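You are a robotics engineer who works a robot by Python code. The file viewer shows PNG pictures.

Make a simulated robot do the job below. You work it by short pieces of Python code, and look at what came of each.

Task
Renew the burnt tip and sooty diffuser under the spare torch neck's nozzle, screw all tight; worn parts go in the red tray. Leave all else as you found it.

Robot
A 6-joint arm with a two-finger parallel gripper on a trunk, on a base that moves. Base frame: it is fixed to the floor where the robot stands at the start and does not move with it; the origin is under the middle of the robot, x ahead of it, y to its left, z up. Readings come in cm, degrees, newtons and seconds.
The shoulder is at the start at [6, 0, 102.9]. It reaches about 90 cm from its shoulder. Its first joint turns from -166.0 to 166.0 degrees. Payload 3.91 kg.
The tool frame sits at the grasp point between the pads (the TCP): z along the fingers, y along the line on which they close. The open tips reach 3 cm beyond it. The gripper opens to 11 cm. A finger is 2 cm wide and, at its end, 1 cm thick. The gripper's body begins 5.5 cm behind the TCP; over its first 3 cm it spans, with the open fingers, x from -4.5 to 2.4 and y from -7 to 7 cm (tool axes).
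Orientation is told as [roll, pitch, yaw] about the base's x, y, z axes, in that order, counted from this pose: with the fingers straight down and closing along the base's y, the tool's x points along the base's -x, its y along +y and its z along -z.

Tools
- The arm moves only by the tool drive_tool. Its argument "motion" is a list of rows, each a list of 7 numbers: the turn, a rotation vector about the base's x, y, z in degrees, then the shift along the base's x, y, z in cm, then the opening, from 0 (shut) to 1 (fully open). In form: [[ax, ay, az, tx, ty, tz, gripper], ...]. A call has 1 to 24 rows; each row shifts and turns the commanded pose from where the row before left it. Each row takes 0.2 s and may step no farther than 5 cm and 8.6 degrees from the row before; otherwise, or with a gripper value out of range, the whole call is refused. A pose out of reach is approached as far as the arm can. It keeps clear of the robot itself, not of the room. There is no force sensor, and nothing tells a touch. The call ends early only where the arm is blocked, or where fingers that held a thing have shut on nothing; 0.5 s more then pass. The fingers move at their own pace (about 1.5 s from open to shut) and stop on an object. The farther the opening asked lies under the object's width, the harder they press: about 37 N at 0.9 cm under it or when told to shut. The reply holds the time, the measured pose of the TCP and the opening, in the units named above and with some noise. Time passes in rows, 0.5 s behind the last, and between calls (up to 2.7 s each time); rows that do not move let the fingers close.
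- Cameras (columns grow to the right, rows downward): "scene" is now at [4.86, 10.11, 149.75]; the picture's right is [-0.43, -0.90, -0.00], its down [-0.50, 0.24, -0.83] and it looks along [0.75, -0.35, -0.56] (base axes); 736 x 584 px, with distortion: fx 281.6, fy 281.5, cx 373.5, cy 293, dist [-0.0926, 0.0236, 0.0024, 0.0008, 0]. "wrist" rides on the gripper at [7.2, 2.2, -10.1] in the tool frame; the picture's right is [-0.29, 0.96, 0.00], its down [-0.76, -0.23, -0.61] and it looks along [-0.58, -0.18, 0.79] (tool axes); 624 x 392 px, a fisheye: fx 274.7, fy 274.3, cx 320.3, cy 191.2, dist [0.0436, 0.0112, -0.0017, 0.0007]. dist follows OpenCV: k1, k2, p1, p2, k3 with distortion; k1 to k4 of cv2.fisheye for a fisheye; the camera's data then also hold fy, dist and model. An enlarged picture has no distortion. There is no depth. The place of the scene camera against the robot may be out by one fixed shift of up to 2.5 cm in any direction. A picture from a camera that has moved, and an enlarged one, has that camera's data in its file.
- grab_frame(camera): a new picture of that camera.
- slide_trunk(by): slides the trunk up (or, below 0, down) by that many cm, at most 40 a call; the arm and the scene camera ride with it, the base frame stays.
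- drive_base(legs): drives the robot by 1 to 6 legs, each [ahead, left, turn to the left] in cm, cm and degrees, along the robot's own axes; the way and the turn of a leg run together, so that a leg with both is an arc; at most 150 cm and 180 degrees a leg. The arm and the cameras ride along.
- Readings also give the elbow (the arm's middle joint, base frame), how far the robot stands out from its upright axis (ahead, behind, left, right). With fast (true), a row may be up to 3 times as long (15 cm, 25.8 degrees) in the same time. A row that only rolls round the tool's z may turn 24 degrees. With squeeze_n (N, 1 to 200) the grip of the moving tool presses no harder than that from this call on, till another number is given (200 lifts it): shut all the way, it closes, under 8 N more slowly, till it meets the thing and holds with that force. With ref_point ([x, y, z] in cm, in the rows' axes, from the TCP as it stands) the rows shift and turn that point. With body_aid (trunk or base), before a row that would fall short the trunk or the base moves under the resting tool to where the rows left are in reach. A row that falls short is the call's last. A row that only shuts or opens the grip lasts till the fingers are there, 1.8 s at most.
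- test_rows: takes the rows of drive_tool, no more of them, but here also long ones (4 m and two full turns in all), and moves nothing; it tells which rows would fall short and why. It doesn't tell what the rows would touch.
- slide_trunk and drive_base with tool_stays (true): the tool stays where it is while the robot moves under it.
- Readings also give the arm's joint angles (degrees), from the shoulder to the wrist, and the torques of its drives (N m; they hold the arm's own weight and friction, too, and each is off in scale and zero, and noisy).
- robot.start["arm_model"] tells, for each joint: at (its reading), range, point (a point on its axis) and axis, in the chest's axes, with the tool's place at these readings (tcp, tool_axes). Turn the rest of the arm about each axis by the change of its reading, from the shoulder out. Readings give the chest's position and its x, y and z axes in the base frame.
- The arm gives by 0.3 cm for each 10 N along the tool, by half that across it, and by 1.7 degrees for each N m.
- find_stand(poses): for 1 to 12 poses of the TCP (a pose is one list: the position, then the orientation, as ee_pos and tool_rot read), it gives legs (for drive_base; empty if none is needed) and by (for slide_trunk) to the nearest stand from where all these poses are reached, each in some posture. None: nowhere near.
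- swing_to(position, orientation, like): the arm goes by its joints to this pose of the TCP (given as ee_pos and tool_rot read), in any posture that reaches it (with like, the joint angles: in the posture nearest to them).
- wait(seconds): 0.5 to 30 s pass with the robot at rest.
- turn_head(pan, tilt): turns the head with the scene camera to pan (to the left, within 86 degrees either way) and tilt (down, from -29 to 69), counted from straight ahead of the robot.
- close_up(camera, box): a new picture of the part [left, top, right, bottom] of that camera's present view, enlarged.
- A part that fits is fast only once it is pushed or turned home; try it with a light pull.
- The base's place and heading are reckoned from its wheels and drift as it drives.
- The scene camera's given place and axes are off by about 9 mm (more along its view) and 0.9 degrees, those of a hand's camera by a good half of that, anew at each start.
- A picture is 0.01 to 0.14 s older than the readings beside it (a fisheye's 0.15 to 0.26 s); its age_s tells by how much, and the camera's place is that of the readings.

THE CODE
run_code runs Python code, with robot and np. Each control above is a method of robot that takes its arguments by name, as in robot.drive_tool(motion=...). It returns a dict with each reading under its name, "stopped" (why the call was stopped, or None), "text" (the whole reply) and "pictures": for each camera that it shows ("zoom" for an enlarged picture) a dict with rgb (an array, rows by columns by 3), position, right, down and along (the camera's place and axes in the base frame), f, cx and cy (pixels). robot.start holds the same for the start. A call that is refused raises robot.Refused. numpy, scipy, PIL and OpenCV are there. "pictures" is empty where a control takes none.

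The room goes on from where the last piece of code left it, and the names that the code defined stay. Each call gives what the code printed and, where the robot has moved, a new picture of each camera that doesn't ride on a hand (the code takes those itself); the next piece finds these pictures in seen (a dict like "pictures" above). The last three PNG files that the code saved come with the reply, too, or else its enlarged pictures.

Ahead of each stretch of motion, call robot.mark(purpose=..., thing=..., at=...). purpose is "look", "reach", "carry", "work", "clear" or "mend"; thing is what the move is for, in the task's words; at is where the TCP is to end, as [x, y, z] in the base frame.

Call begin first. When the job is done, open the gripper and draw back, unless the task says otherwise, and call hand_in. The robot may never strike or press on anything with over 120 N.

Request:
begin()

```text
The code runs in /workdir/runs/start0.
t: 0.0
ee_pos: [18.84, -38.66, 107.76]
tool_rot: [0.0, 0.0, 0.1]
grip_width: 11.02
joint angles: [71.5, 18.2, 0.0, 84.4, 0.0, 77.5, -71.5]
joint torques: [-1.58, -10.72, 0.45, -8.37, -0.14, 0.12, 0.05]
elbow: [8.32, -8.22, 138.55]
trunk travel left (down, up): [-46.9, 12.1]
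robot x, y, heading: [0.17, 0.03, 0.0]
stands out: [29.6, 29.6, 29.6, 45.6]
chest position: [-0.07, -0.09, 102.93]
chest axes: [[1.0, 0.0, 0.0], [0.0, 1.0, 0.0003], [0.0, -0.0003, 1.0]]
head pan, tilt: [-25.3, 33.8]
at 0 s; pictures: scene
```

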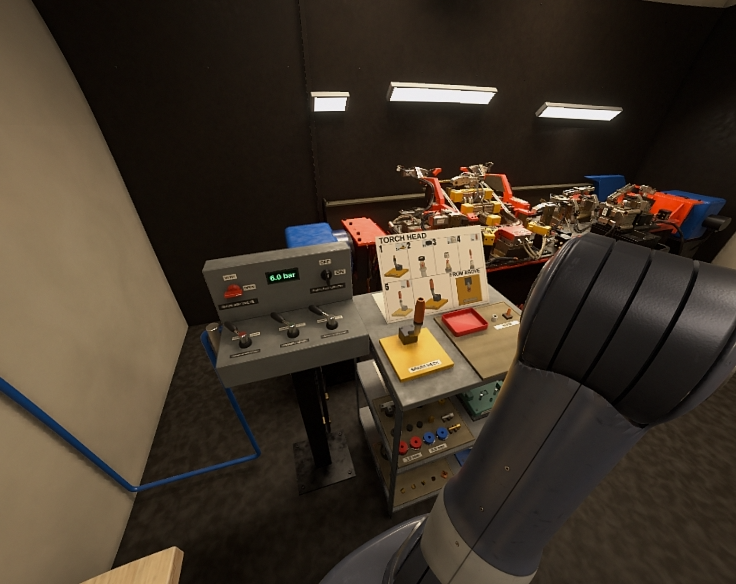

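```python
import cv2
from PIL import Image
print(robot.start.keys())
print(robot.start['arm_model'])
p=robot.start['pictures']['scene']
print({k:v for k,v in p.items() if k!='rgb'})
def save(p,name,scale=1):
    im=Image.fromarray(p['rgb'] if isinstance(p,dict) else p)
    if scale!=1: im=im.resize((int(im.width*scale),int(im.height*scale)),Image.LANCZOS)
    im.save(name)
z1=robot.close_up(camera='scene',box=[370,220,500,325])
print(z1['text']); 
save(z1['pictures']['zoom'],'a.png')
z2=robot.close_up(camera='scene',box=[370,280,530,400])
save(z2['pictures']['zoom'],'b.png')
z3=robot.close_up(camera='scene',box=[360,380,520,510])
save(z3['pictures']['zoom'],'c.png')
print({k:v for k,v in z1['pictures']['zoom'].items() if k!='rgb'}, z1['pictures']['zoom']['rgb'].shape)
```

```text
dict_keys(['stopped', 'text', 't', 'ee_pos', 'tool_rot', 'grip_width', 'joint angles', 'joint torques', 'elbow', 'trunk travel left (down, up)', 'robot x, y, heading', 'stands out', 'chest position', 'chest axes', 'head pan, tilt', 'pictures', 'arm_model'])
{'at': [71.55, 18.18, 0.0, 84.37, 0.0, 77.45, -71.54], 'range': [[-164.0, 164.0], [-84.0, 118.0], [0.0, 0.0], [2.0, 152.0], [-164.0, 164.0], [-115.0, 115.0], [-172.0, 172.0]], 'point': [[6.0, 0.03, -16.55], [6.0, 0.03, 0.02], [7.08, -3.2, 10.39], [8.7, -8.03, 35.54], [11.81, -17.37, 30.28], [18.87, -38.52, 25.32], [18.87, -38.52, 18.32]], 'axis': [[0.0, -0.0003, -1.0], [0.9486, 0.3166, -0.0001], [0.0, 0.0, 0.0], [0.9486, 0.3166, -0.0001], [0.309, -0.926, -0.217], [0.9486, 0.3166, -0.0002], [-0.0001, -0.0003, -1.0]], 'slides': [False, False, False, False, False, False, False], 'tcp': [18.87, -38.53, 4.82], 'tool_axes': [[-1.0, 0.0, 0.0001], [0.0, 1.0, -0.0003], [-0.0001, -0.0003, -1.0]]}
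{'position': array([  4.86,  10.11, 149.75]), 'right': array([-4.268e-01, -9.043e-01, -3.000e-04]), 'down': array([-0.5034,  0.2379, -0.8306]), 'along': array([ 0.7512, -0.3544, -0.5568]), 'f': 281.6, 'cx': 373.5, 'cy': 293.0, 'fy': 281.5, 'dist': array([-0.0926,  0.0236,  0.0024,  0.0008,  0.    ]), 'model': 'radial', 'age_s': 0.042}
5.42 times; it has an f, cx and cy of its own
{'position': array([  4.86,  10.11, 149.75]), 'right': array([-4.268e-01, -9.043e-01, -3.000e-04]), 'down': array([-0.5034,  0.2379, -0.8306]), 'along': array([ 0.7512, -0.3544, -0.5568]), 'f': 1525.0, 'cx': 26.3, 'cy': 406.8, 'age_s': 0.042} (582, 736, 3)
at 0 s; pictures: a.png, b.png, c.png
```

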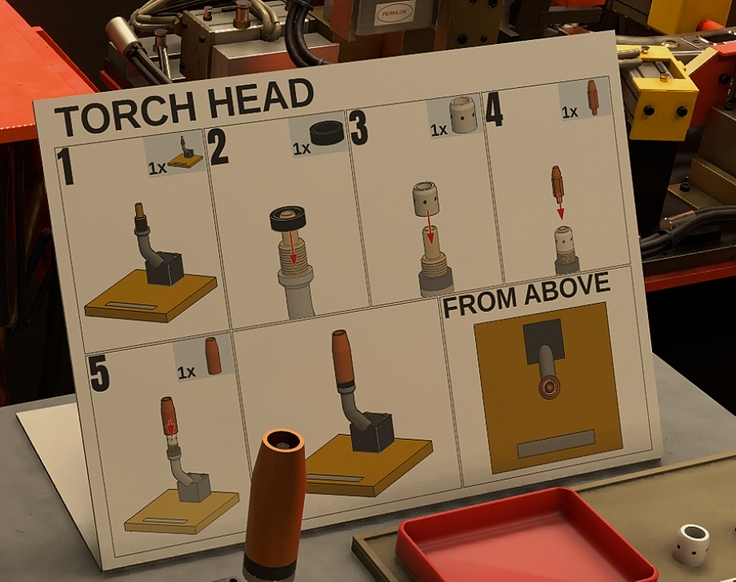

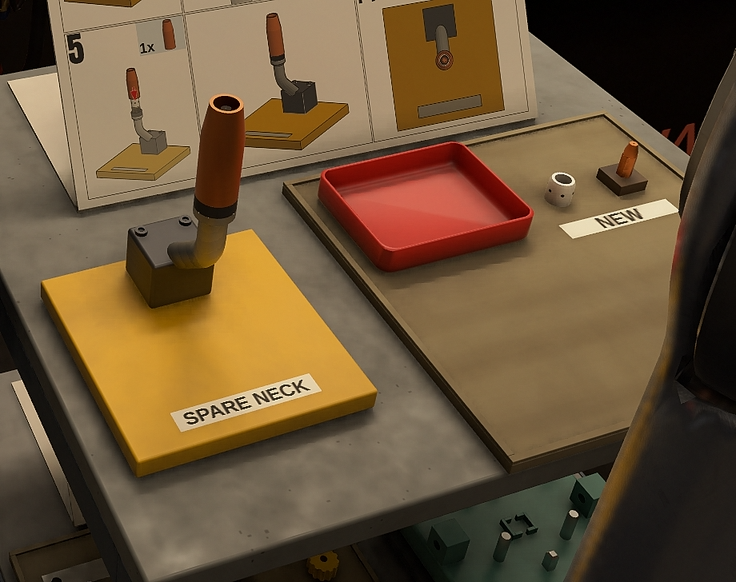

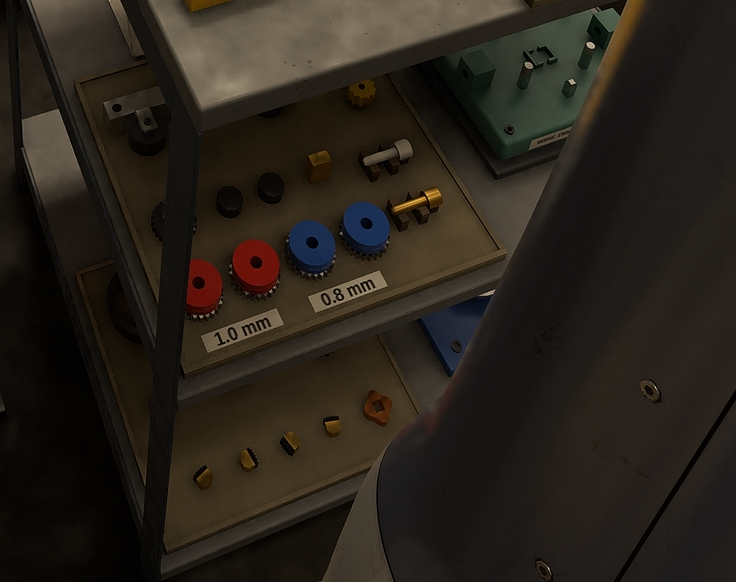

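```python
def zoom(cam,box,name=None,scale=1):
    z=robot.close_up(camera=cam,box=box)['pictures']['zoom']
    if name: save(z,name,scale)
    return z
za=zoom('scene',[405,228,490,283],'a.png')
zb=zoom('scene',[470,295,530,340],'b.png')
w=robot.grab_frame(camera='wrist')
print(w['text'])
w0=w['pictures']['wrist']
print({k:v for k,v in w0.items() if k!='rgb'})
save(w0,'c.png',2)
```

```text
taken
{'position': array([ 11.83, -36.36, 117.85]), 'right': array([0.2904, 0.9569, 0.0013]), 'down': array([ 0.7605, -0.2316,  0.6067]), 'along': array([ 0.5808, -0.1751, -0.795 ]), 'f': 274.7, 'cx': 320.3, 'cy': 191.2, 'fy': 274.3, 'dist': array([ 0.0436,  0.0112, -0.0017,  0.0007]), 'model': 'fisheye', 'age_s': 0.237}
at 0 s; pictures: a.png, b.png, c.png
```

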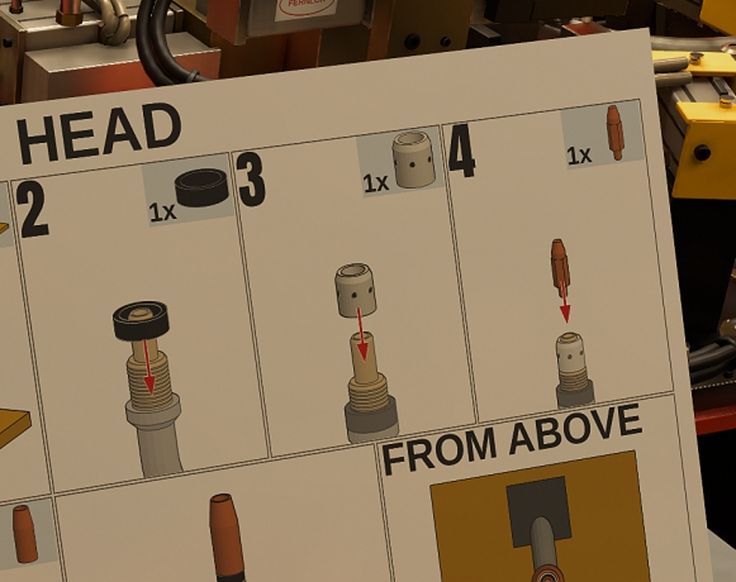

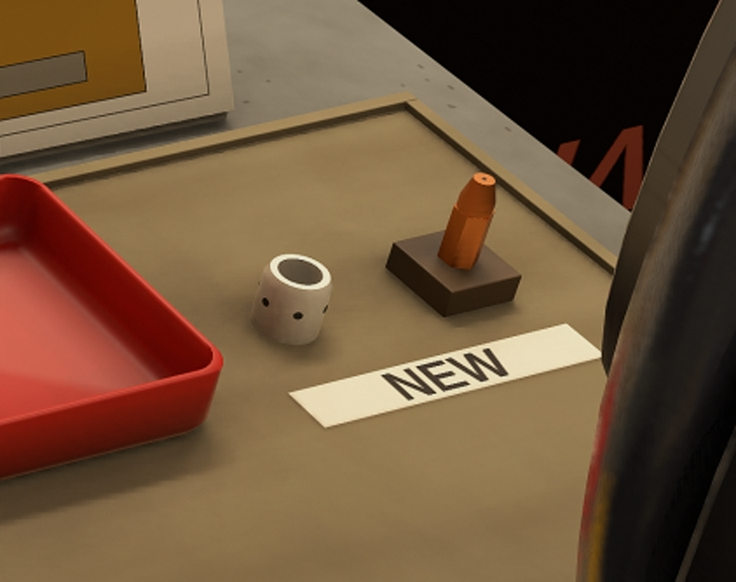

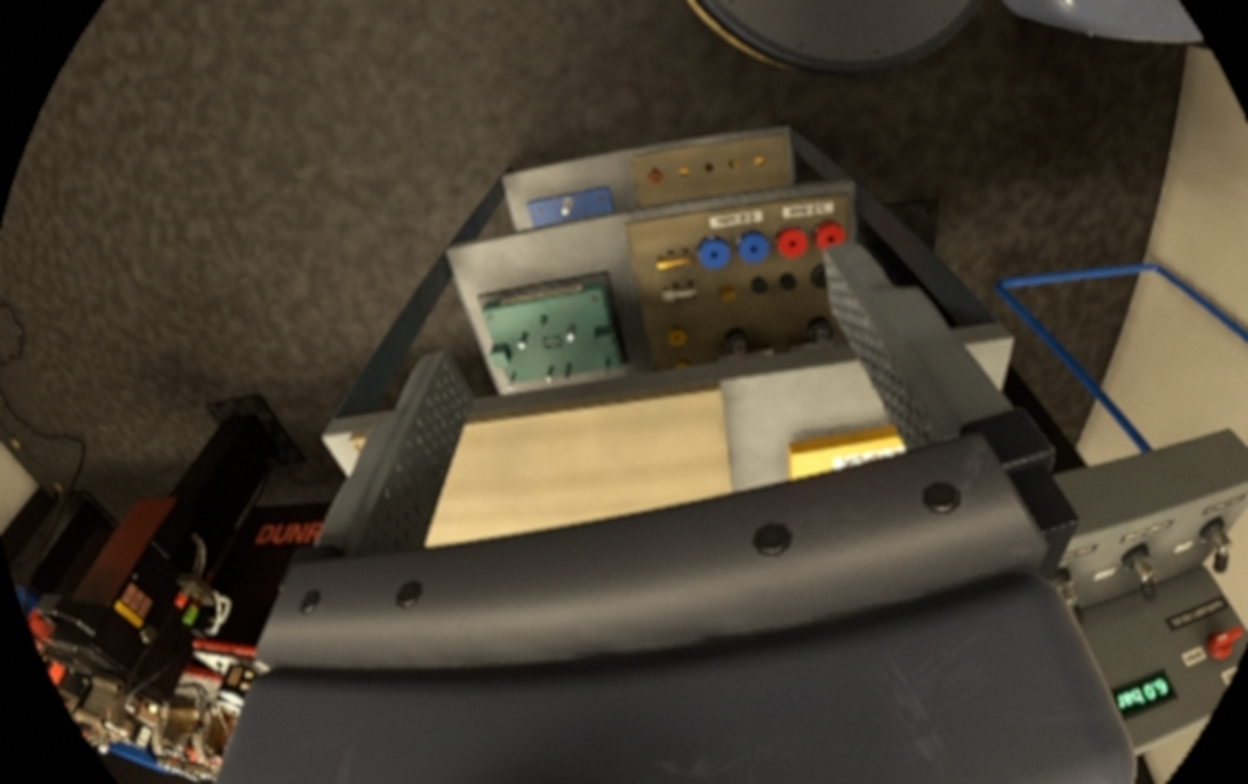

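```python
from scipy.spatial.transform import Rotation as Rot
from scipy.optimize import least_squares
np.set_printoptions(precision=2,suppress=True)
def ray(p,u,v):
    f=p['f'];fy=p.get('fy',f)
    K=np.array([[f,0,p['cx']],[0,fy,p['cy']],[0,0,1.]])
    pt=np.array([[[u,v]]],float)
    if p.get('model')=='fisheye':
        x,y=cv2.fisheye.undistortPoints(pt,K,np.array(p['dist'],float))[0,0]
    elif 'dist' in p:
        x,y=cv2.undistortPoints(pt,K,np.array(p['dist'],float))[0,0]
    else:
        x,y=(u-p['cx'])/f,(v-p['cy'])/fy
    d=x*np.array(p['right'])+y*np.array(p['down'])+np.array(p['along'])
    return np.array(p['position'],float),d/np.linalg.norm(d)
def proj(p,X):
    X=np.atleast_2d(np.array(X,float))-p['position']
    c=np.stack([X@p['right'],X@p['down'],X@p['along']],1)
    f=p['f'];fy=p.get('fy',f)
    K=np.array([[f,0,p['cx']],[0,fy,p['cy']],[0,0,1.]])
    if p.get('model')=='fisheye':
        return cv2.fisheye.projectPoints(c[None],np.zeros(3),np.zeros(3),K,np.array(p['dist'],float))[0][0]
    return cv2.projectPoints(c,np.zeros(3),np.zeros(3),K,np.array(p.get('dist',np.zeros(5)),float))[0][:,0]
def onz(p,u,v,z):
    o,d=ray(p,u,v); return o+d*(z-o[2])/d[2]
def tri(*obs):
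    A=np.zeros((3,3));b=np.zeros(3);rs=[ray(*o) for o in obs]
    for o,d in rs:
        M=np.eye(3)-np.outer(d,d);A+=M;b+=M@o
    X=np.linalg.solve(A,b)
    return X,[round(float(np.linalg.norm(np.cross(X-o,d))),2) for o,d in rs]
wz=zoom('wrist',[340,140,520,260],'a.png')
print({k:v for k,v in wz.items() if k!='rgb'},wz['rgb'].shape)
sz=zoom('scene',[385,335,495,420],'b.png')
sn=zoom('scene',[385,290,455,355],'c.png')
```

```text
{'position': array([ 11.83, -36.36, 117.85]), 'right': array([0.29, 0.96, 0.  ]), 'down': array([ 0.76, -0.23,  0.61]), 'along': array([ 0.58, -0.18, -0.8 ]), 'f': 774.7, 'cx': -55.9, 'cy': 280.8, 'age_s': 0.237} (624, 624, 3)
at 0 s; pictures: a.png, b.png, c.png
```

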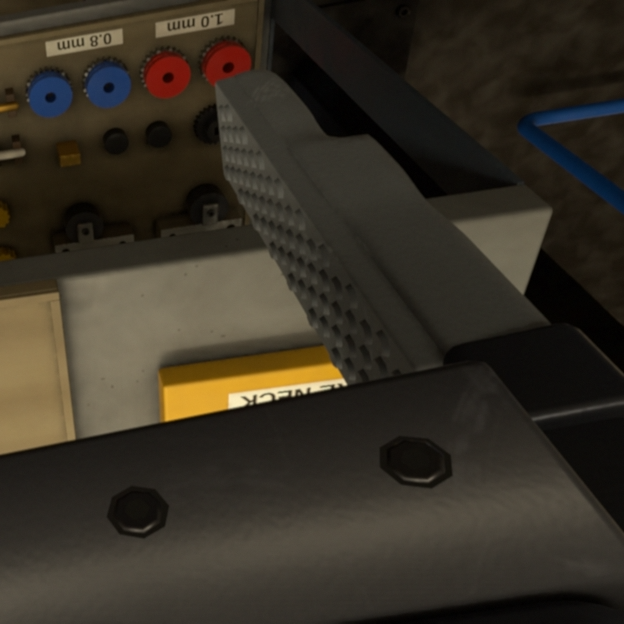

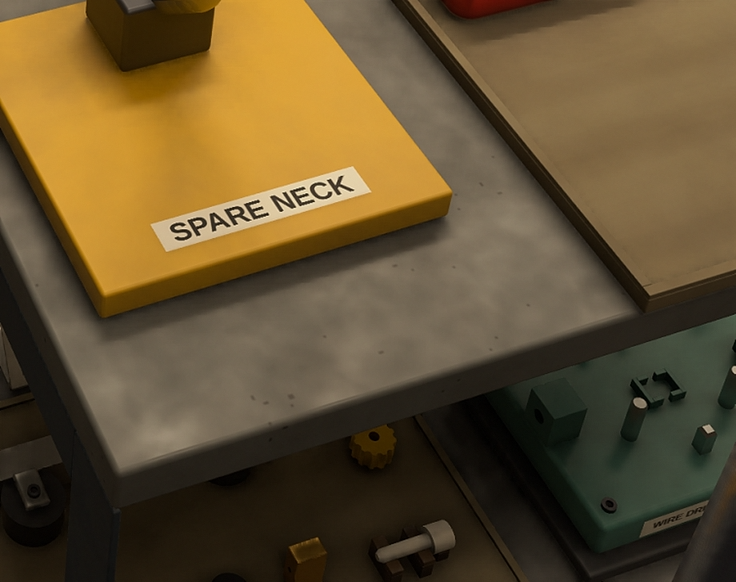

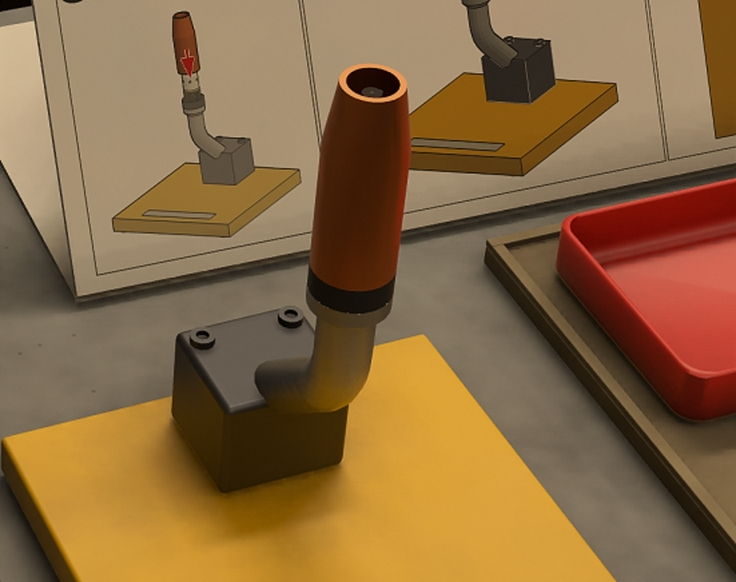

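```python
print('cart corner',tri((wz,550,209),(sz,120,476)))
print('plate NR top',tri((wz,163,385),(sz,452,194)))
print('mat NL',tri((wz,59,293),(sz,648,297)))
Z2=z2['pictures']['zoom']
for zt in (85,87,89):
    print('zt',zt)
    for n,uv,dz in [('plateNL',(137,463),1.5),('plateNR',(377,393),1.5),('plateFR',(251,229),1.5),('plateFL',(41,282),1.5),('matNL',(511,468),0),('matFL',(283,185),0.5),('matFR',(605,115),.5),('diff',(559,200),.3),('tipblock',(623,176),1.3),('tray',(425,215),.5)]:
        print(n,onz(Z2,*uv,zt+dz))
```

```text
cart corner (array([ 39.44, -14.53,  86.75]), [0.5, 0.5])
plate NR top (array([ 44.25, -33.86,  88.35]), [0.56, 0.56])
mat NL (array([ 36.55, -37.91,  88.08]), [0.5, 0.5])
zt 85
plateNL [ 47.86 -18.49  86.5 ]
plateNR [ 46.03 -35.64  86.5 ]
plateFR [ 63.33 -37.45  86.5 ]
plateFL [ 64.96 -20.26  86.5 ]
matNL [ 38.42 -40.42  85.  ]
matFL [ 67.71 -43.67  85.5 ]
matFR [ 63.7  -75.12  85.5 ]
diff [ 56.8  -62.84  85.3 ]
tipblock [ 56.06 -68.73  86.3 ]
tray [ 59.78 -51.62  85.5 ]
zt 87
plateNL [ 46.5  -17.59  88.5 ]
plateNR [ 44.73 -34.19  88.5 ]
plateFR [ 61.48 -35.95  88.5 ]
plateFL [ 63.06 -19.3   88.5 ]
matNL [ 37.38 -38.86  87.  ]
matFL [ 65.75 -42.    87.5 ]
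matFR [ 61.87 -72.47  87.5 ]
diff [ 55.19 -60.58  87.3 ]
tipblock [ 54.45 -66.24  88.3 ]
tray [ 58.07 -49.7   87.5 ]
zt 89
plateNL [ 45.14 -16.68  90.5 ]
plateNR [ 43.43 -32.75  90.5 ]
plateFR [ 59.63 -34.45  90.5 ]
plateFL [ 61.16 -18.34  90.5 ]
matNL [ 36.34 -37.29  89.  ]
matFL [ 63.8  -40.32  89.5 ]
matFR [ 60.04 -69.82  89.5 ]
diff [ 53.58 -58.32  89.3 ]
tipblock [ 52.84 -63.76  90.3 ]
tray [ 56.36 -47.78  89.5 ]
at 0 s; pictures: none, as the robot has not moved
```

```python
def closest_vert(p,u,v,xy):
    o,d=ray(p,u,v); t=((np.array(xy)-o[:2])@d[:2])/(d[:2]@d[:2]); return o+t*d,t
for n,uv in [('top',(373,83)),('nozbot',(353,272)),('ringbot',(350,293))]:
    X,t=closest_vert(sn,*uv,(53.9,-26.8)); print(n,X,t)
print(sn['f'],'noz dia',88/sn['f']*73,'top',68/sn['f']*70)
print(zb['f'],'diff dia',70/zb['f']*98,'tip',38/zb['f']*100)
print(onz(z1['pictures']['zoom'],103,571,87),onz(z1['pictures']['zoom'],660,457,87),onz(z1['pictures']['zoom'],17,415,87))
print(robot.find_stand(poses=[[54,-27,115,0,0,0],[54,-27,100,0,0,0],[54.5,-66,90,0,0,0],[54.5,-66,105,0,0,0],[58,-50,92,0,0,0]]))
P=[robot.grab_frame(camera='wrist')['pictures']['wrist'] for i in range(6)]
for q in P: print(q['position'],q['along']*100,q['right']*100)
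print(w.keys())
s=robot.grab_frame(camera='scene')['pictures']['scene']
im=(255*(s['rgb']/255.)**0.55).astype(np.uint8); save(im,'a.png',1.6)
im=(255*(P[0]['rgb']/255.)**0.6).astype(np.uint8); save(im,'b.png',1.6)
```

```text
top [ 53.94 -26.75 107.47] 74.5323188346866
nozbot [ 53.91 -26.78 100.31] 78.8116160878842
ringbot [ 53.92 -26.77  99.47] 79.34566846194517
2498.3 noz dia 2.5713485169915544 top 1.905295601008686
3265.0 diff dia 2.1010719754977027 tip 1.1638591117917305
[ 70.45 -26.23  87.  ] [ 64.71 -67.47  87.  ] [ 88.83 -28.75  87.  ]
{'stopped': None, 'text': 'legs: [[0.0, -45.0, 0.0]]\nby: 10.0', 'legs': [[0.0, -45.0, 0.0]], 'by': 10.0, 'pictures': {}}
[ 11.83 -36.36 117.85] [ 58.08 -17.51 -79.5 ] [29.04 95.69  0.13]
[ 11.83 -36.36 117.85] [ 58.08 -17.51 -79.5 ] [29.04 95.69  0.13]
[ 11.83 -36.36 117.85] [ 58.08 -17.51 -79.5 ] [29.04 95.69  0.13]
[ 11.83 -36.36 117.85] [ 58.08 -17.51 -79.5 ] [29.04 95.69  0.13]
[ 11.83 -36.36 117.85] [ 58.08 -17.51 -79.5 ] [29.04 95.69  0.13]
[ 11.83 -36.36 117.85] [ 58.08 -17.51 -79.5 ] [29.04 95.69  0.13]
dict_keys(['stopped', 'text', 'taken', 'pictures'])
at 0 s; pictures: scene, a.png, b.png
```

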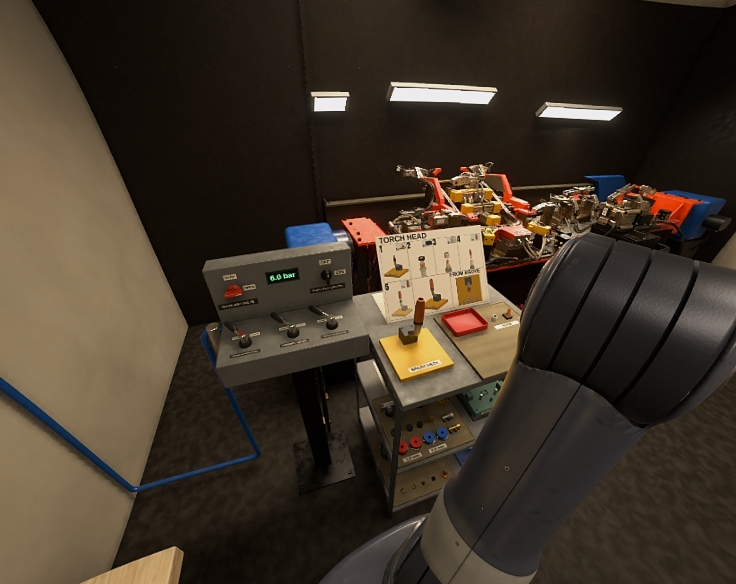

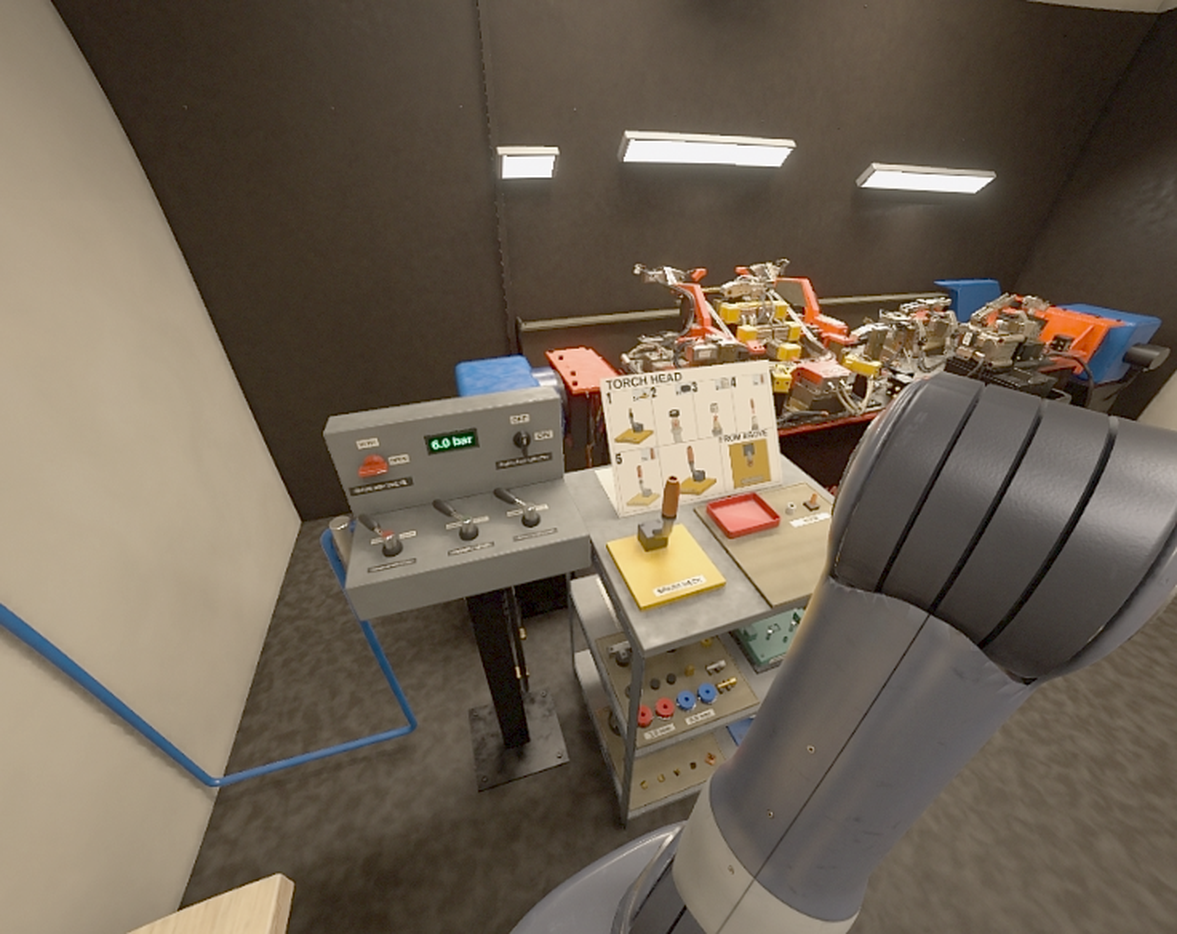

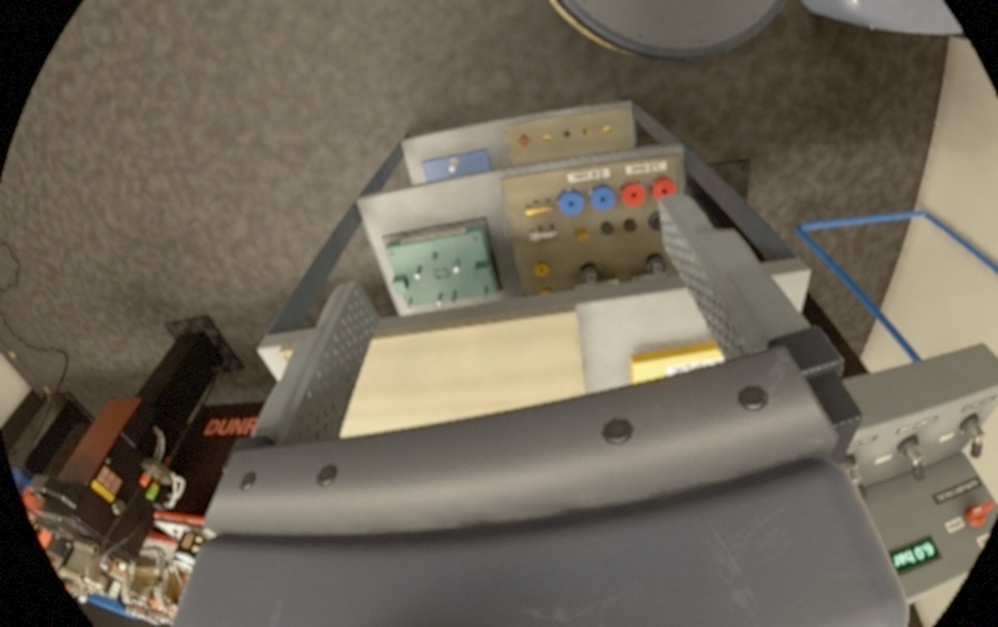

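```python
print(onz(w0,325/2,438/2,87),onz(w0,1012/2,338/2,87))
S0=dict(z1=z1['pictures']['zoom'],z2=Z2,sn=sn,sz=sz,zb=zb,full=s)
robot.mark(purpose='reach',thing="spare torch neck's nozzle",at=[18.8,-78.7,107.8])
r=robot.drive_base(legs=[[0,-40,0]])
print(r['text'])
```

```text
[ 32.23 -70.75  87.  ] [ 38.54 -14.82  87.  ]
t: 2.5
ee_pos: [18.58, -77.57, 107.56]
tool_rot: [0.0, -0.1, -0.4]
grip_width: 11.02
joint angles: [71.5, 18.2, 0.0, 84.4, 0.0, 77.5, -71.6]
joint torques: [-0.9, -10.46, 0.3, -8.47, -0.14, 0.04, 0.05]
elbow: [9.01, -46.85, 138.3]
trunk travel left (down, up): [-46.9, 12.1]
robot x, y, heading: [-0.03, -38.98, -0.2]
stands out: [29.6, 29.6, 29.6, 45.5]
chest position: [-0.1, -38.96, 102.93]
chest axes: [[1.0, -0.0064, 0.0], [0.0064, 1.0, -0.0001], [0.0, 0.0001, 1.0]]
head pan, tilt: [-25.3, 33.8]
at 2 s; pictures: scene
```

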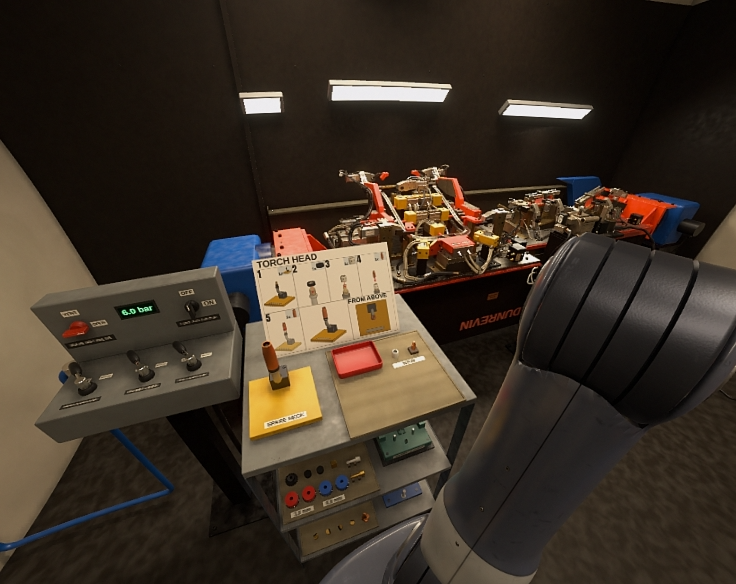

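```python
R1=r
S1={}
S1['n']=zoom('scene',[240,335,310,400],'a.png')
S1['p']=zoom('scene',[375,330,435,375],'b.png')
S1['all']=zoom('scene',[235,310,485,480],'c.png')
print({k:v for k,v in S1['n'].items() if k!='rgb'})
```

```text
{'position': array([  4.86, -28.77, 149.75]), 'right': array([-0.43, -0.9 ,  0.  ]), 'down': array([-0.5 ,  0.24, -0.83]), 'along': array([ 0.75, -0.36, -0.56]), 'f': 2412.1, 'cx': 1232.6, 'cy': -362.1, 'age_s': 0.034}
at 2 s; pictures: a.png, b.png, c.png
```

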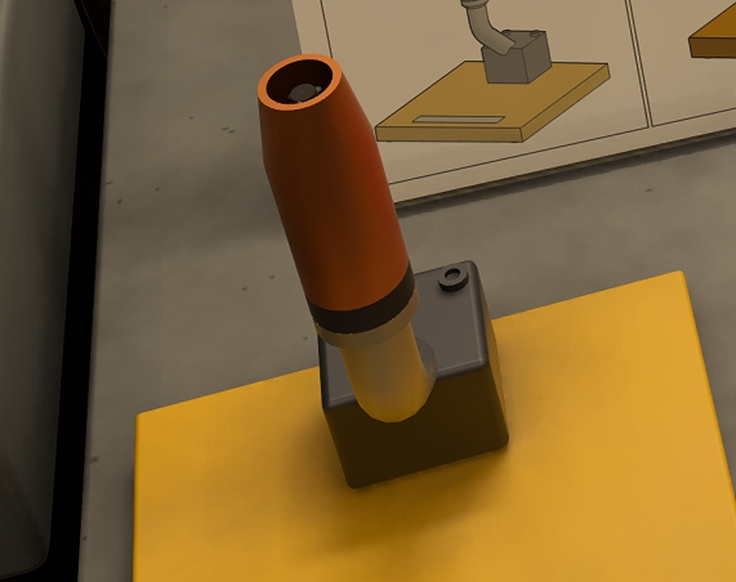

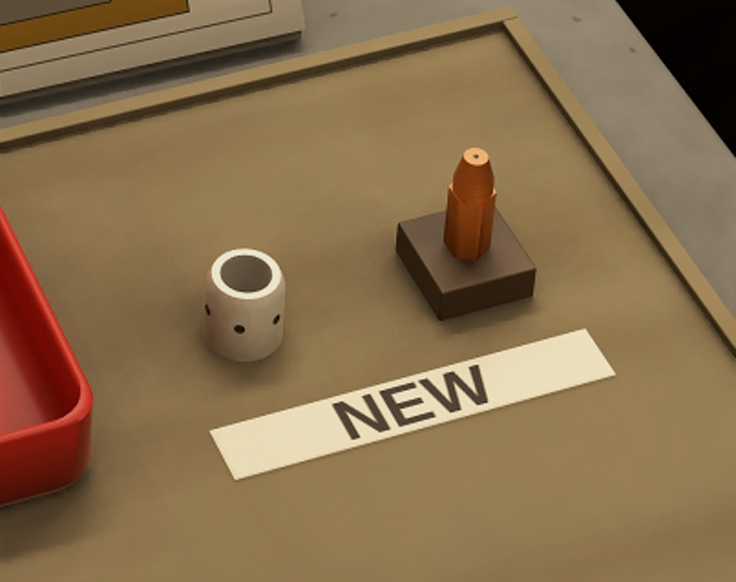

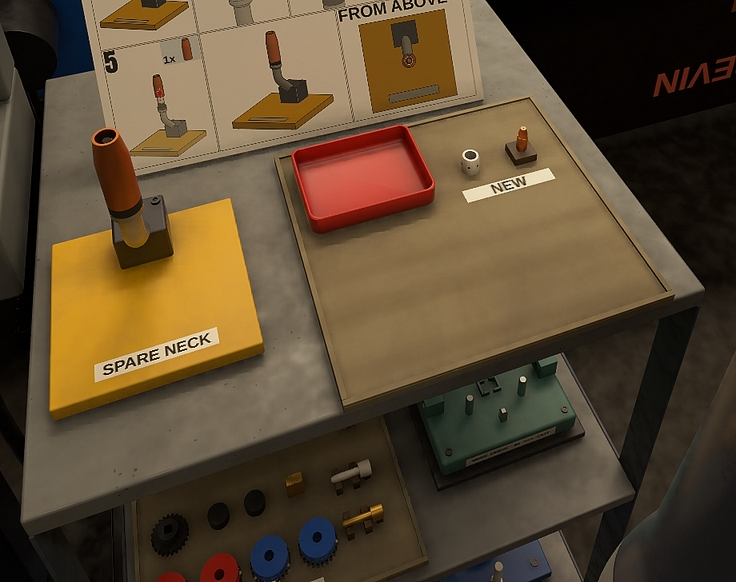

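```python
S1['card']=zoom('scene',[245,238,405,362],'a.png',1.5)
S1['card2']=zoom('scene',[325,245,395,302],'b.png',1.5)
S1['card3']=zoom('scene',[255,258,330,315],'c.png',1.5)
```

```text
at 2 s; pictures: a.png, b.png, c.png
```

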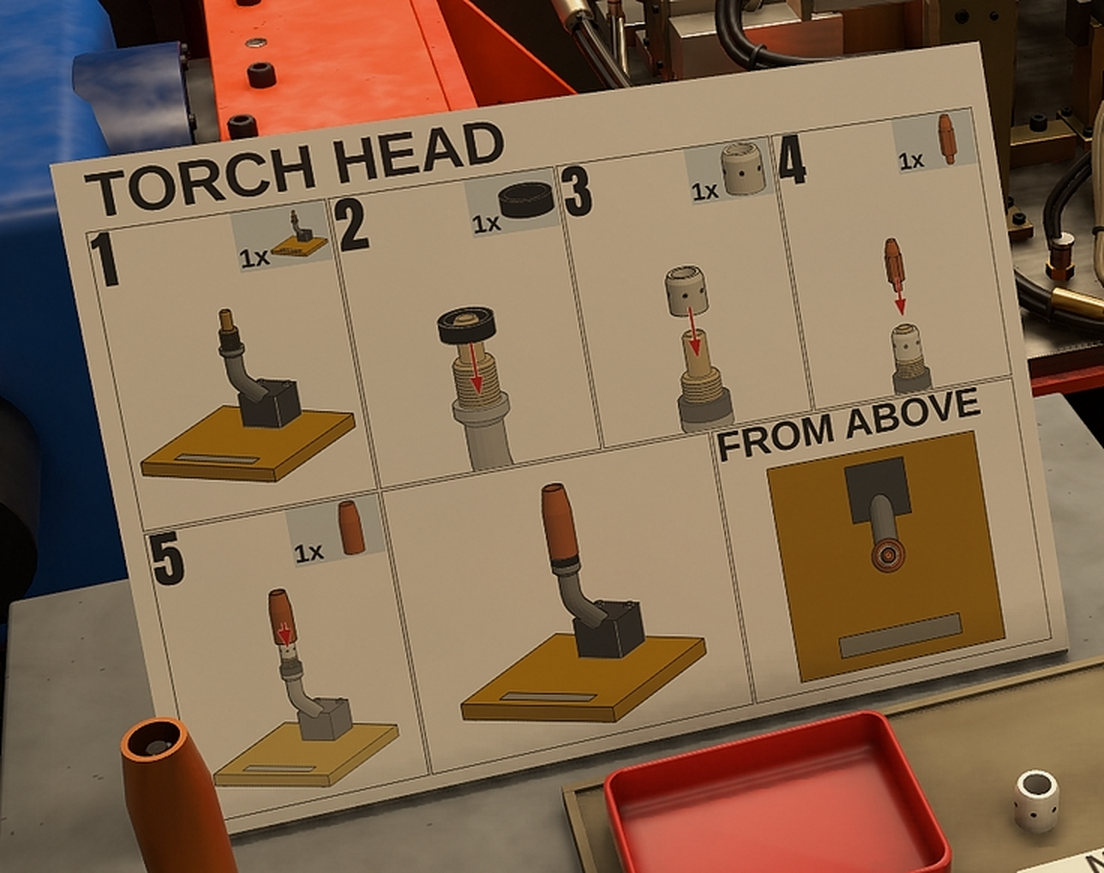

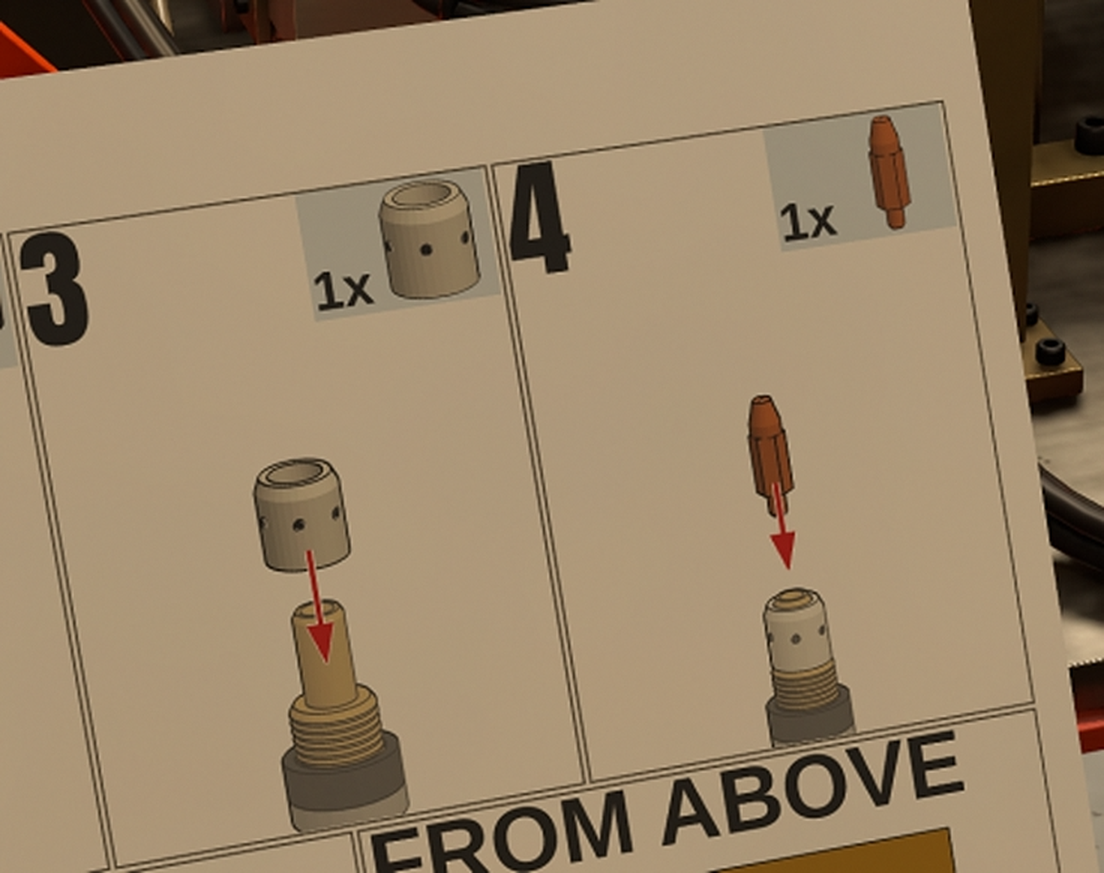

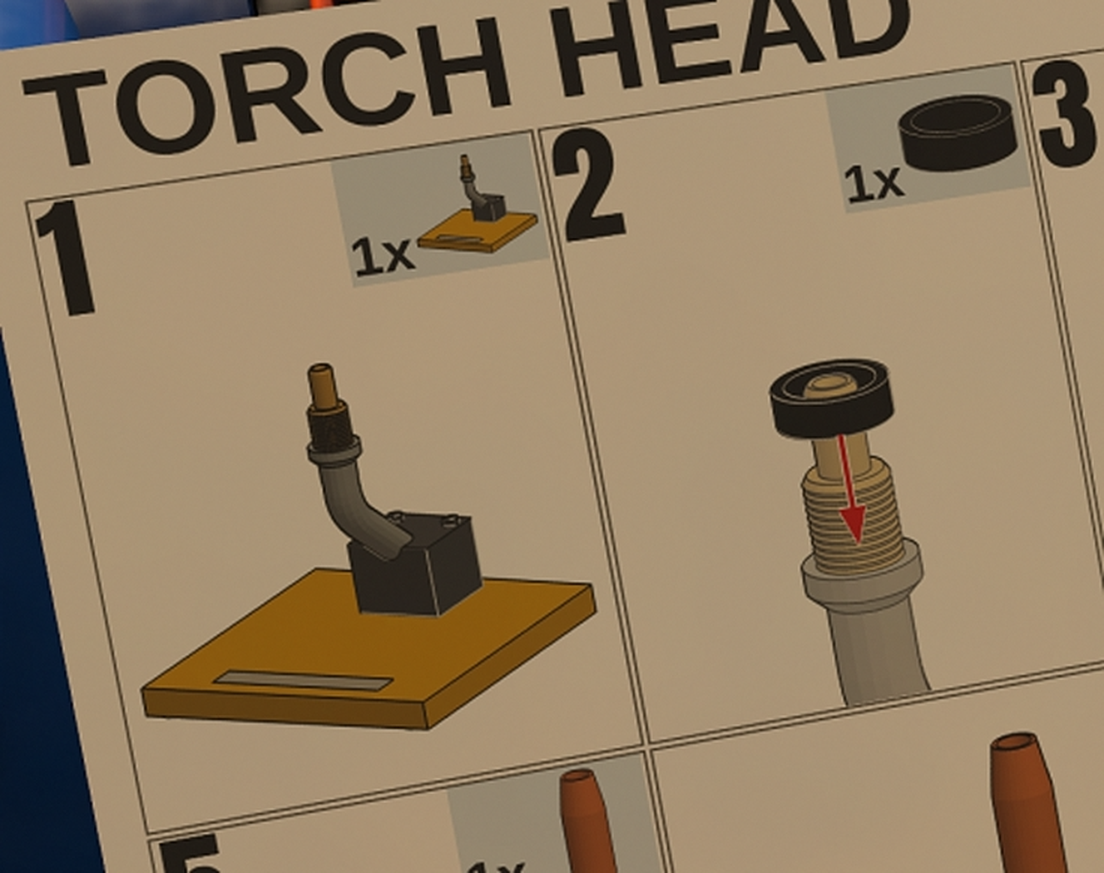

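```python
T=lambda n,*o: print(n,*tri(*o))
T('noz top',(S0['sn'],373.5,83),(S1['n'],299.5,82))
T('screw',(S0['sn'],290.5,314),(S1['n'],453,275))
T('plateFR',(S0['sn'],423,336),(S1['n'],683,272))
T('plateFL',(S0['sn'],3,439),(S1['n'],137,414))
T('noz bot',(S0['sn'],353,268),(S1['n'],359,277))
T('diff top',(S0['zb'],300,271),(S1['p'],246,273.5))
T('tip top',(S0['zb'],484,178.5),(S1['p'],476,156.5))
T('label NL',(S0['zb'],325,427),(S1['p'],236,479))
T('label FR',(S0['zb'],567,324),(S1['p'],585,329))
T('block NL top',(S0['zb'],449,291),(S1['p'],441,291))
T('mat NL',(S0['sz'],648,297),(S1['all'],343,402))
T('cart NL',(S0['sz'],120,476),(S1['all'],22,522))
T('card TL',(S0['z1'],33,101),(S1['card'],50/1.5,164/1.5))
T('card TR',(S0['z1'],614,30),(S1['card'],979/1.5,42/1.5))
w1=robot.grab_frame(camera='wrist')['pictures']['wrist']; save(w1,'a.png',2)
w1z=zoom('wrist',[280,120,540,280],'b.png')
```

```text
noz top [ 53.94 -26.76 107.47] [0.0, 0.0]
screw [ 60.25 -29.09  92.9 ] [0.0, 0.0]
plateFR [ 61.4  -35.93  88.49] [0.02, 0.02]
plateFL [ 62.99 -19.3   88.62] [0.02, 0.02]
noz bot [ 53.94 -26.8  100.42] [0.02, 0.02]
diff top [ 54.92 -59.84  89.95] [0.06, 0.06]
tip top [ 54.19 -65.68  91.96] [0.07, 0.07]
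label NL [ 50.99 -57.48  87.93] [0.07, 0.07]
label FR [ 51.29 -67.33  88.05] [0.1, 0.1]
block NL top [ 53.24 -64.37  88.88] [0.08, 0.08]
mat NL [ 37.46 -38.62  87.75] [0.18, 0.18]
cart NL [ 40.09 -14.81  86.63] [0.02, 0.02]
card TL [ 84.57 -27.96 113.18] [0.01, 0.01]
card TR [ 78.53 -68.79 113.35] [0.03, 0.03]
at 2 s; pictures: a.png, b.png
```

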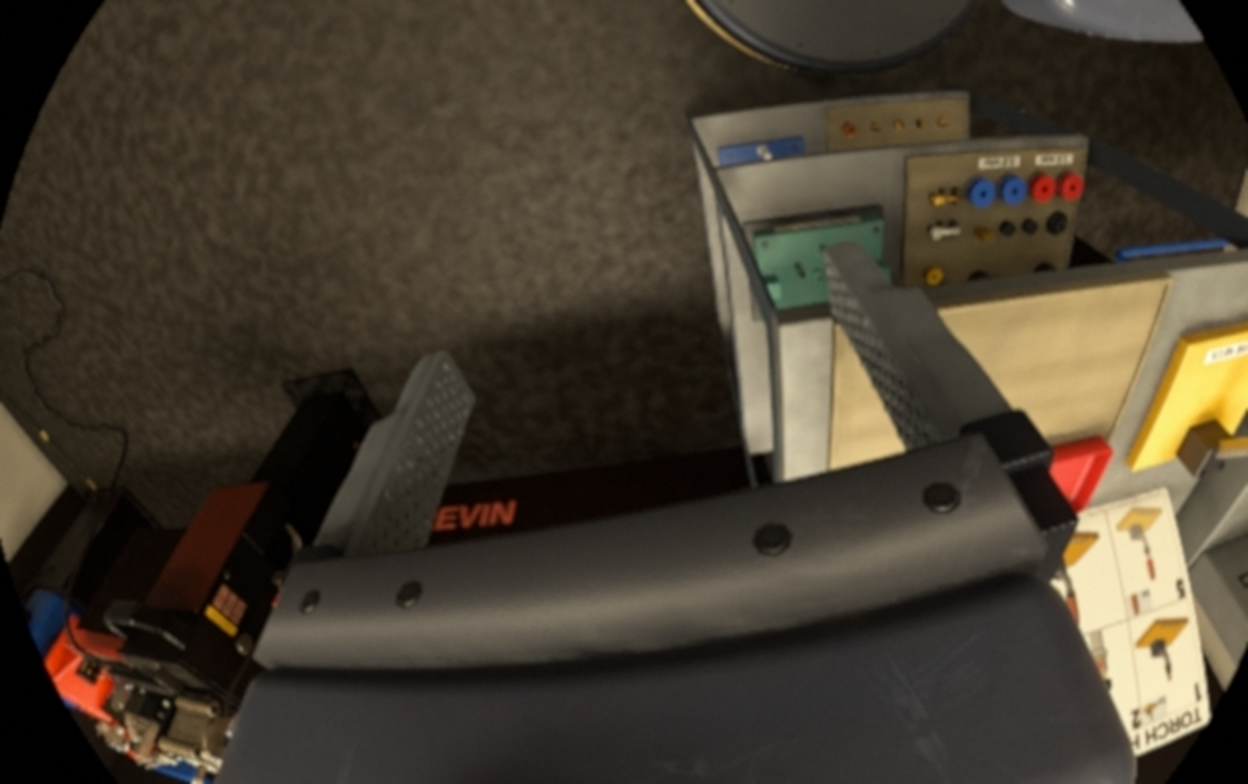

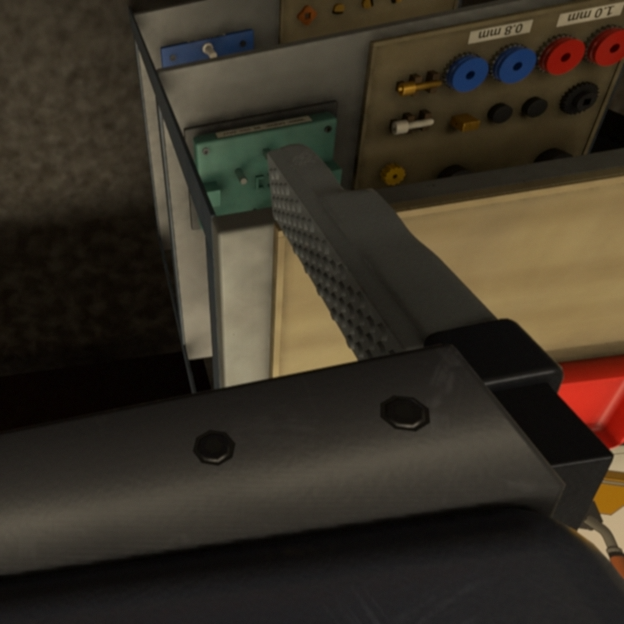

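```python
F1=seen['scene'] if 'scene' in seen else robot.grab_frame(camera='scene')['pictures']['scene']
F1=robot.grab_frame(camera='scene')['pictures']['scene']; S1['full']=F1
T('console top R',(S0['full'],351,247),(F1,221,273))
T('console desk R',(S0['full'],369,334),(F1,232,378))
print(S0['full']['right']*100,F1['right']*100,S0['full']['position'],F1['position'])
cmd=dict(p=np.array([18.8,-77.5,107.75]),yaw=-0.1,g=11.0)
LOG=[]
def send(rows,**kw):
    global last
    rows=[list(map(float,x)) for x in rows]
    r=robot.drive_tool(motion=rows,**kw)
    for x in rows:
        cmd['p']=cmd['p']+np.array(x[3:6]); cmd['yaw']+=x[2]; cmd['g']=x[6]*11
    LOG.append((cmd['p'].copy(),cmd['yaw'],cmd['g'],{k:v for k,v in r.items() if k!='pictures'}))
    last=r
    print('t',r['t'],'cmd',cmd['p'],round(cmd['yaw'],1),'| ee',r['ee_pos'],r['tool_rot'],'w',r['grip_width'],'j7',r['joint angles'][6],'tq',r['joint torques'],'STOP:' if r['stopped'] else '',r['stopped'] or '')
    return r
def rows_path(wps,step=4.0,astep=8.0,nmin=2,ease=True,smooth=0):
    """wps: list of (x,y,z,yaw,g cm); polyline with rounded corners and eased speed"""
    W=np.array([list(cmd['p'])+[cmd['yaw'],cmd['g']]]+[list(w) for w in wps],float)
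    for _ in range(smooth):
        Q=[W[0]]
        for i in range(len(W)-1):
            if i>0: Q.append(.75*W[i]+.25*W[i+1])
            if i<len(W)-2: Q.append(.25*W[i]+.75*W[i+1])
        W=np.array(Q+[W[-1]])
    D=np.diff(W,axis=0)
    c=np.maximum(np.maximum(np.linalg.norm(D[:,:3],axis=1)/step,np.abs(D[:,3])/astep),1e-3)
    s=np.r_[0,np.cumsum(c)]
    n=max(nmin,int(np.ceil(s[-1])))
    while True:
        wt=np.ones(n)
        if ease and n>=3: wt[0]=wt[-1]=.5
        if s[-1]/wt.sum()<=1.0001: break
        n+=1
    u=np.r_[0,np.cumsum(wt)]/wt.sum()*s[-1]
    Pn=np.stack([np.interp(u,s,W[:,k]) for k in range(5)],1)
    d=np.diff(Pn,axis=0)
    return [[0,0,d[i,3],d[i,0],d[i,1],d[i,2],min(1,max(0,Pn[i+1,4]/11))] for i in range(n)]
def go(wps,squeeze=None,**kw):
    rows=rows_path(wps,**kw)
    for i in range(0,len(rows),24):
        r=send(rows[i:i+24],**({'squeeze_n':squeeze} if squeeze else {}))
        if r['stopped']: break
    return r
rows=rows_path([(48,-34,117,-70,8),(54,-26.8,114,-150,6)])
print(len(rows)); print(robot.test_rows(motion=[[0,0,-70,29.2,43.5,9.3,.7],[0,0,-80,6,7.2,-3,.6],[0,0,0,0,0,-9.5,.6],[0,0,165,0,0,0,.6],[0,0,165,0,0,0,.6],[0,0,0,0,0,10,.6]])['text'])
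```

```text
console top R [ 83.92 -19.1  111.54] [0.07, 0.07]
console desk R [ 62.91 -15.81  92.09] [0.13, 0.13]
[-42.68 -90.43  -0.03] [-43.25 -90.16   0.01] [  4.86  10.11 149.75] [  4.86 -28.77 149.75]
25
every row is in reach
at 2 s; pictures: scene
```

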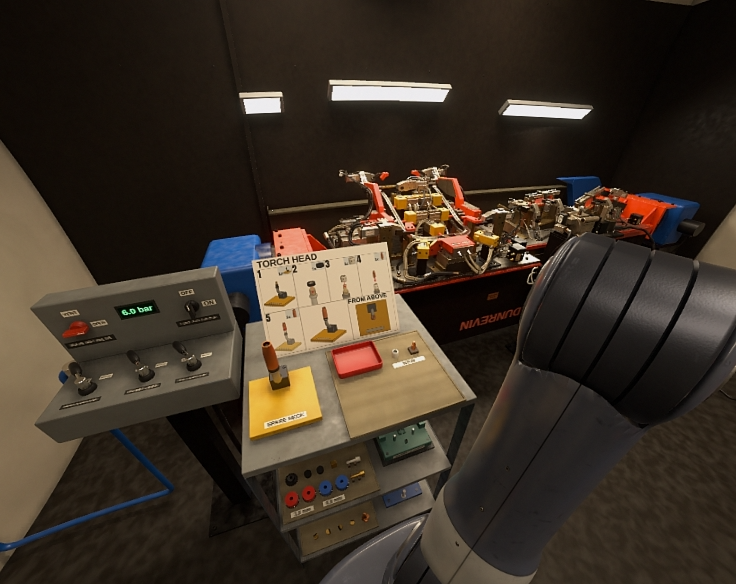

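```python
cmd.update(p=np.array([18.57,-77.5,107.72]),yaw=-0.36)
robot.mark(purpose='reach',thing='nozzle',at=[54,-26.8,104.5])
r=go([(42,-47,115,-45,9),(52.5,-29,116,-80,7.5)],smooth=2,step=4.6)
WV={}
def wshot(key,name=None,scale=2):
    p=robot.grab_frame(camera='wrist')['pictures']['wrist']
    p['cmd']=(cmd['p'].copy(),cmd['yaw']); p['gw']=last['grip_width']; WV[key]=p
    if name: save(p,name,scale)
    return p
def wzoom(key,uv,half=52,name=None,scale=1.5):
    u,v=int(round(uv[0])),int(round(uv[1]))
    u=min(max(u,half),624-half); v=min(max(v,half),392-half)
    p=robot.close_up(camera='wrist',box=[u-half,v-half,u+half,v+half])['pictures']['zoom']
    p['cmd']=(cmd['p'].copy(),cmd['yaw']); p['gw']=last['grip_width']; WV[key]=p
    if name: save(p,name,scale)
    return p
p=wshot('A','a.png')
print(proj(p,[53.94,-26.78,107.47]))
print(r['text'])
```

```text
t 6.7 cmd [ 52.5 -29.  116. ] -80.0 | ee [52.5, -29.3, 116.01] [0.2, -0.1, -79.9] w 7.65 j7 91.6 tq [-1.29, -14.14, 0.49, -8.82, -0.08, 0.17, 0.02]  
[[336.61  81.73]]
t: 6.7
ee_pos: [52.5, -29.3, 116.01]
tool_rot: [0.2, -0.1, -79.9]
grip_width: 7.65
joint angles: [-12.0, 26.4, 0.0, 58.8, -0.1, 94.5, 91.6]
joint torques: [-1.29, -14.14, 0.49, -8.82, -0.08, 0.17, 0.02]
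elbow: [19.27, -36.18, 136.65]
joints allow a turn about the tool's z of: [80.0, -260.0]
trunk travel left (down, up): [-46.9, 12.1]
robot x, y, heading: [-0.02, -38.98, -0.2]
stands out: [58.3, 29.6, 29.6, 29.6]
chest position: [-0.05, -38.89, 102.87]
chest axes: [[1.0, -0.0064, -0.0007], [0.0064, 1.0, -0.0006], [0.0007, 0.0006, 1.0]]
head pan, tilt: [-25.3, 33.8]
at 7 s; pictures: scene, a.png
```

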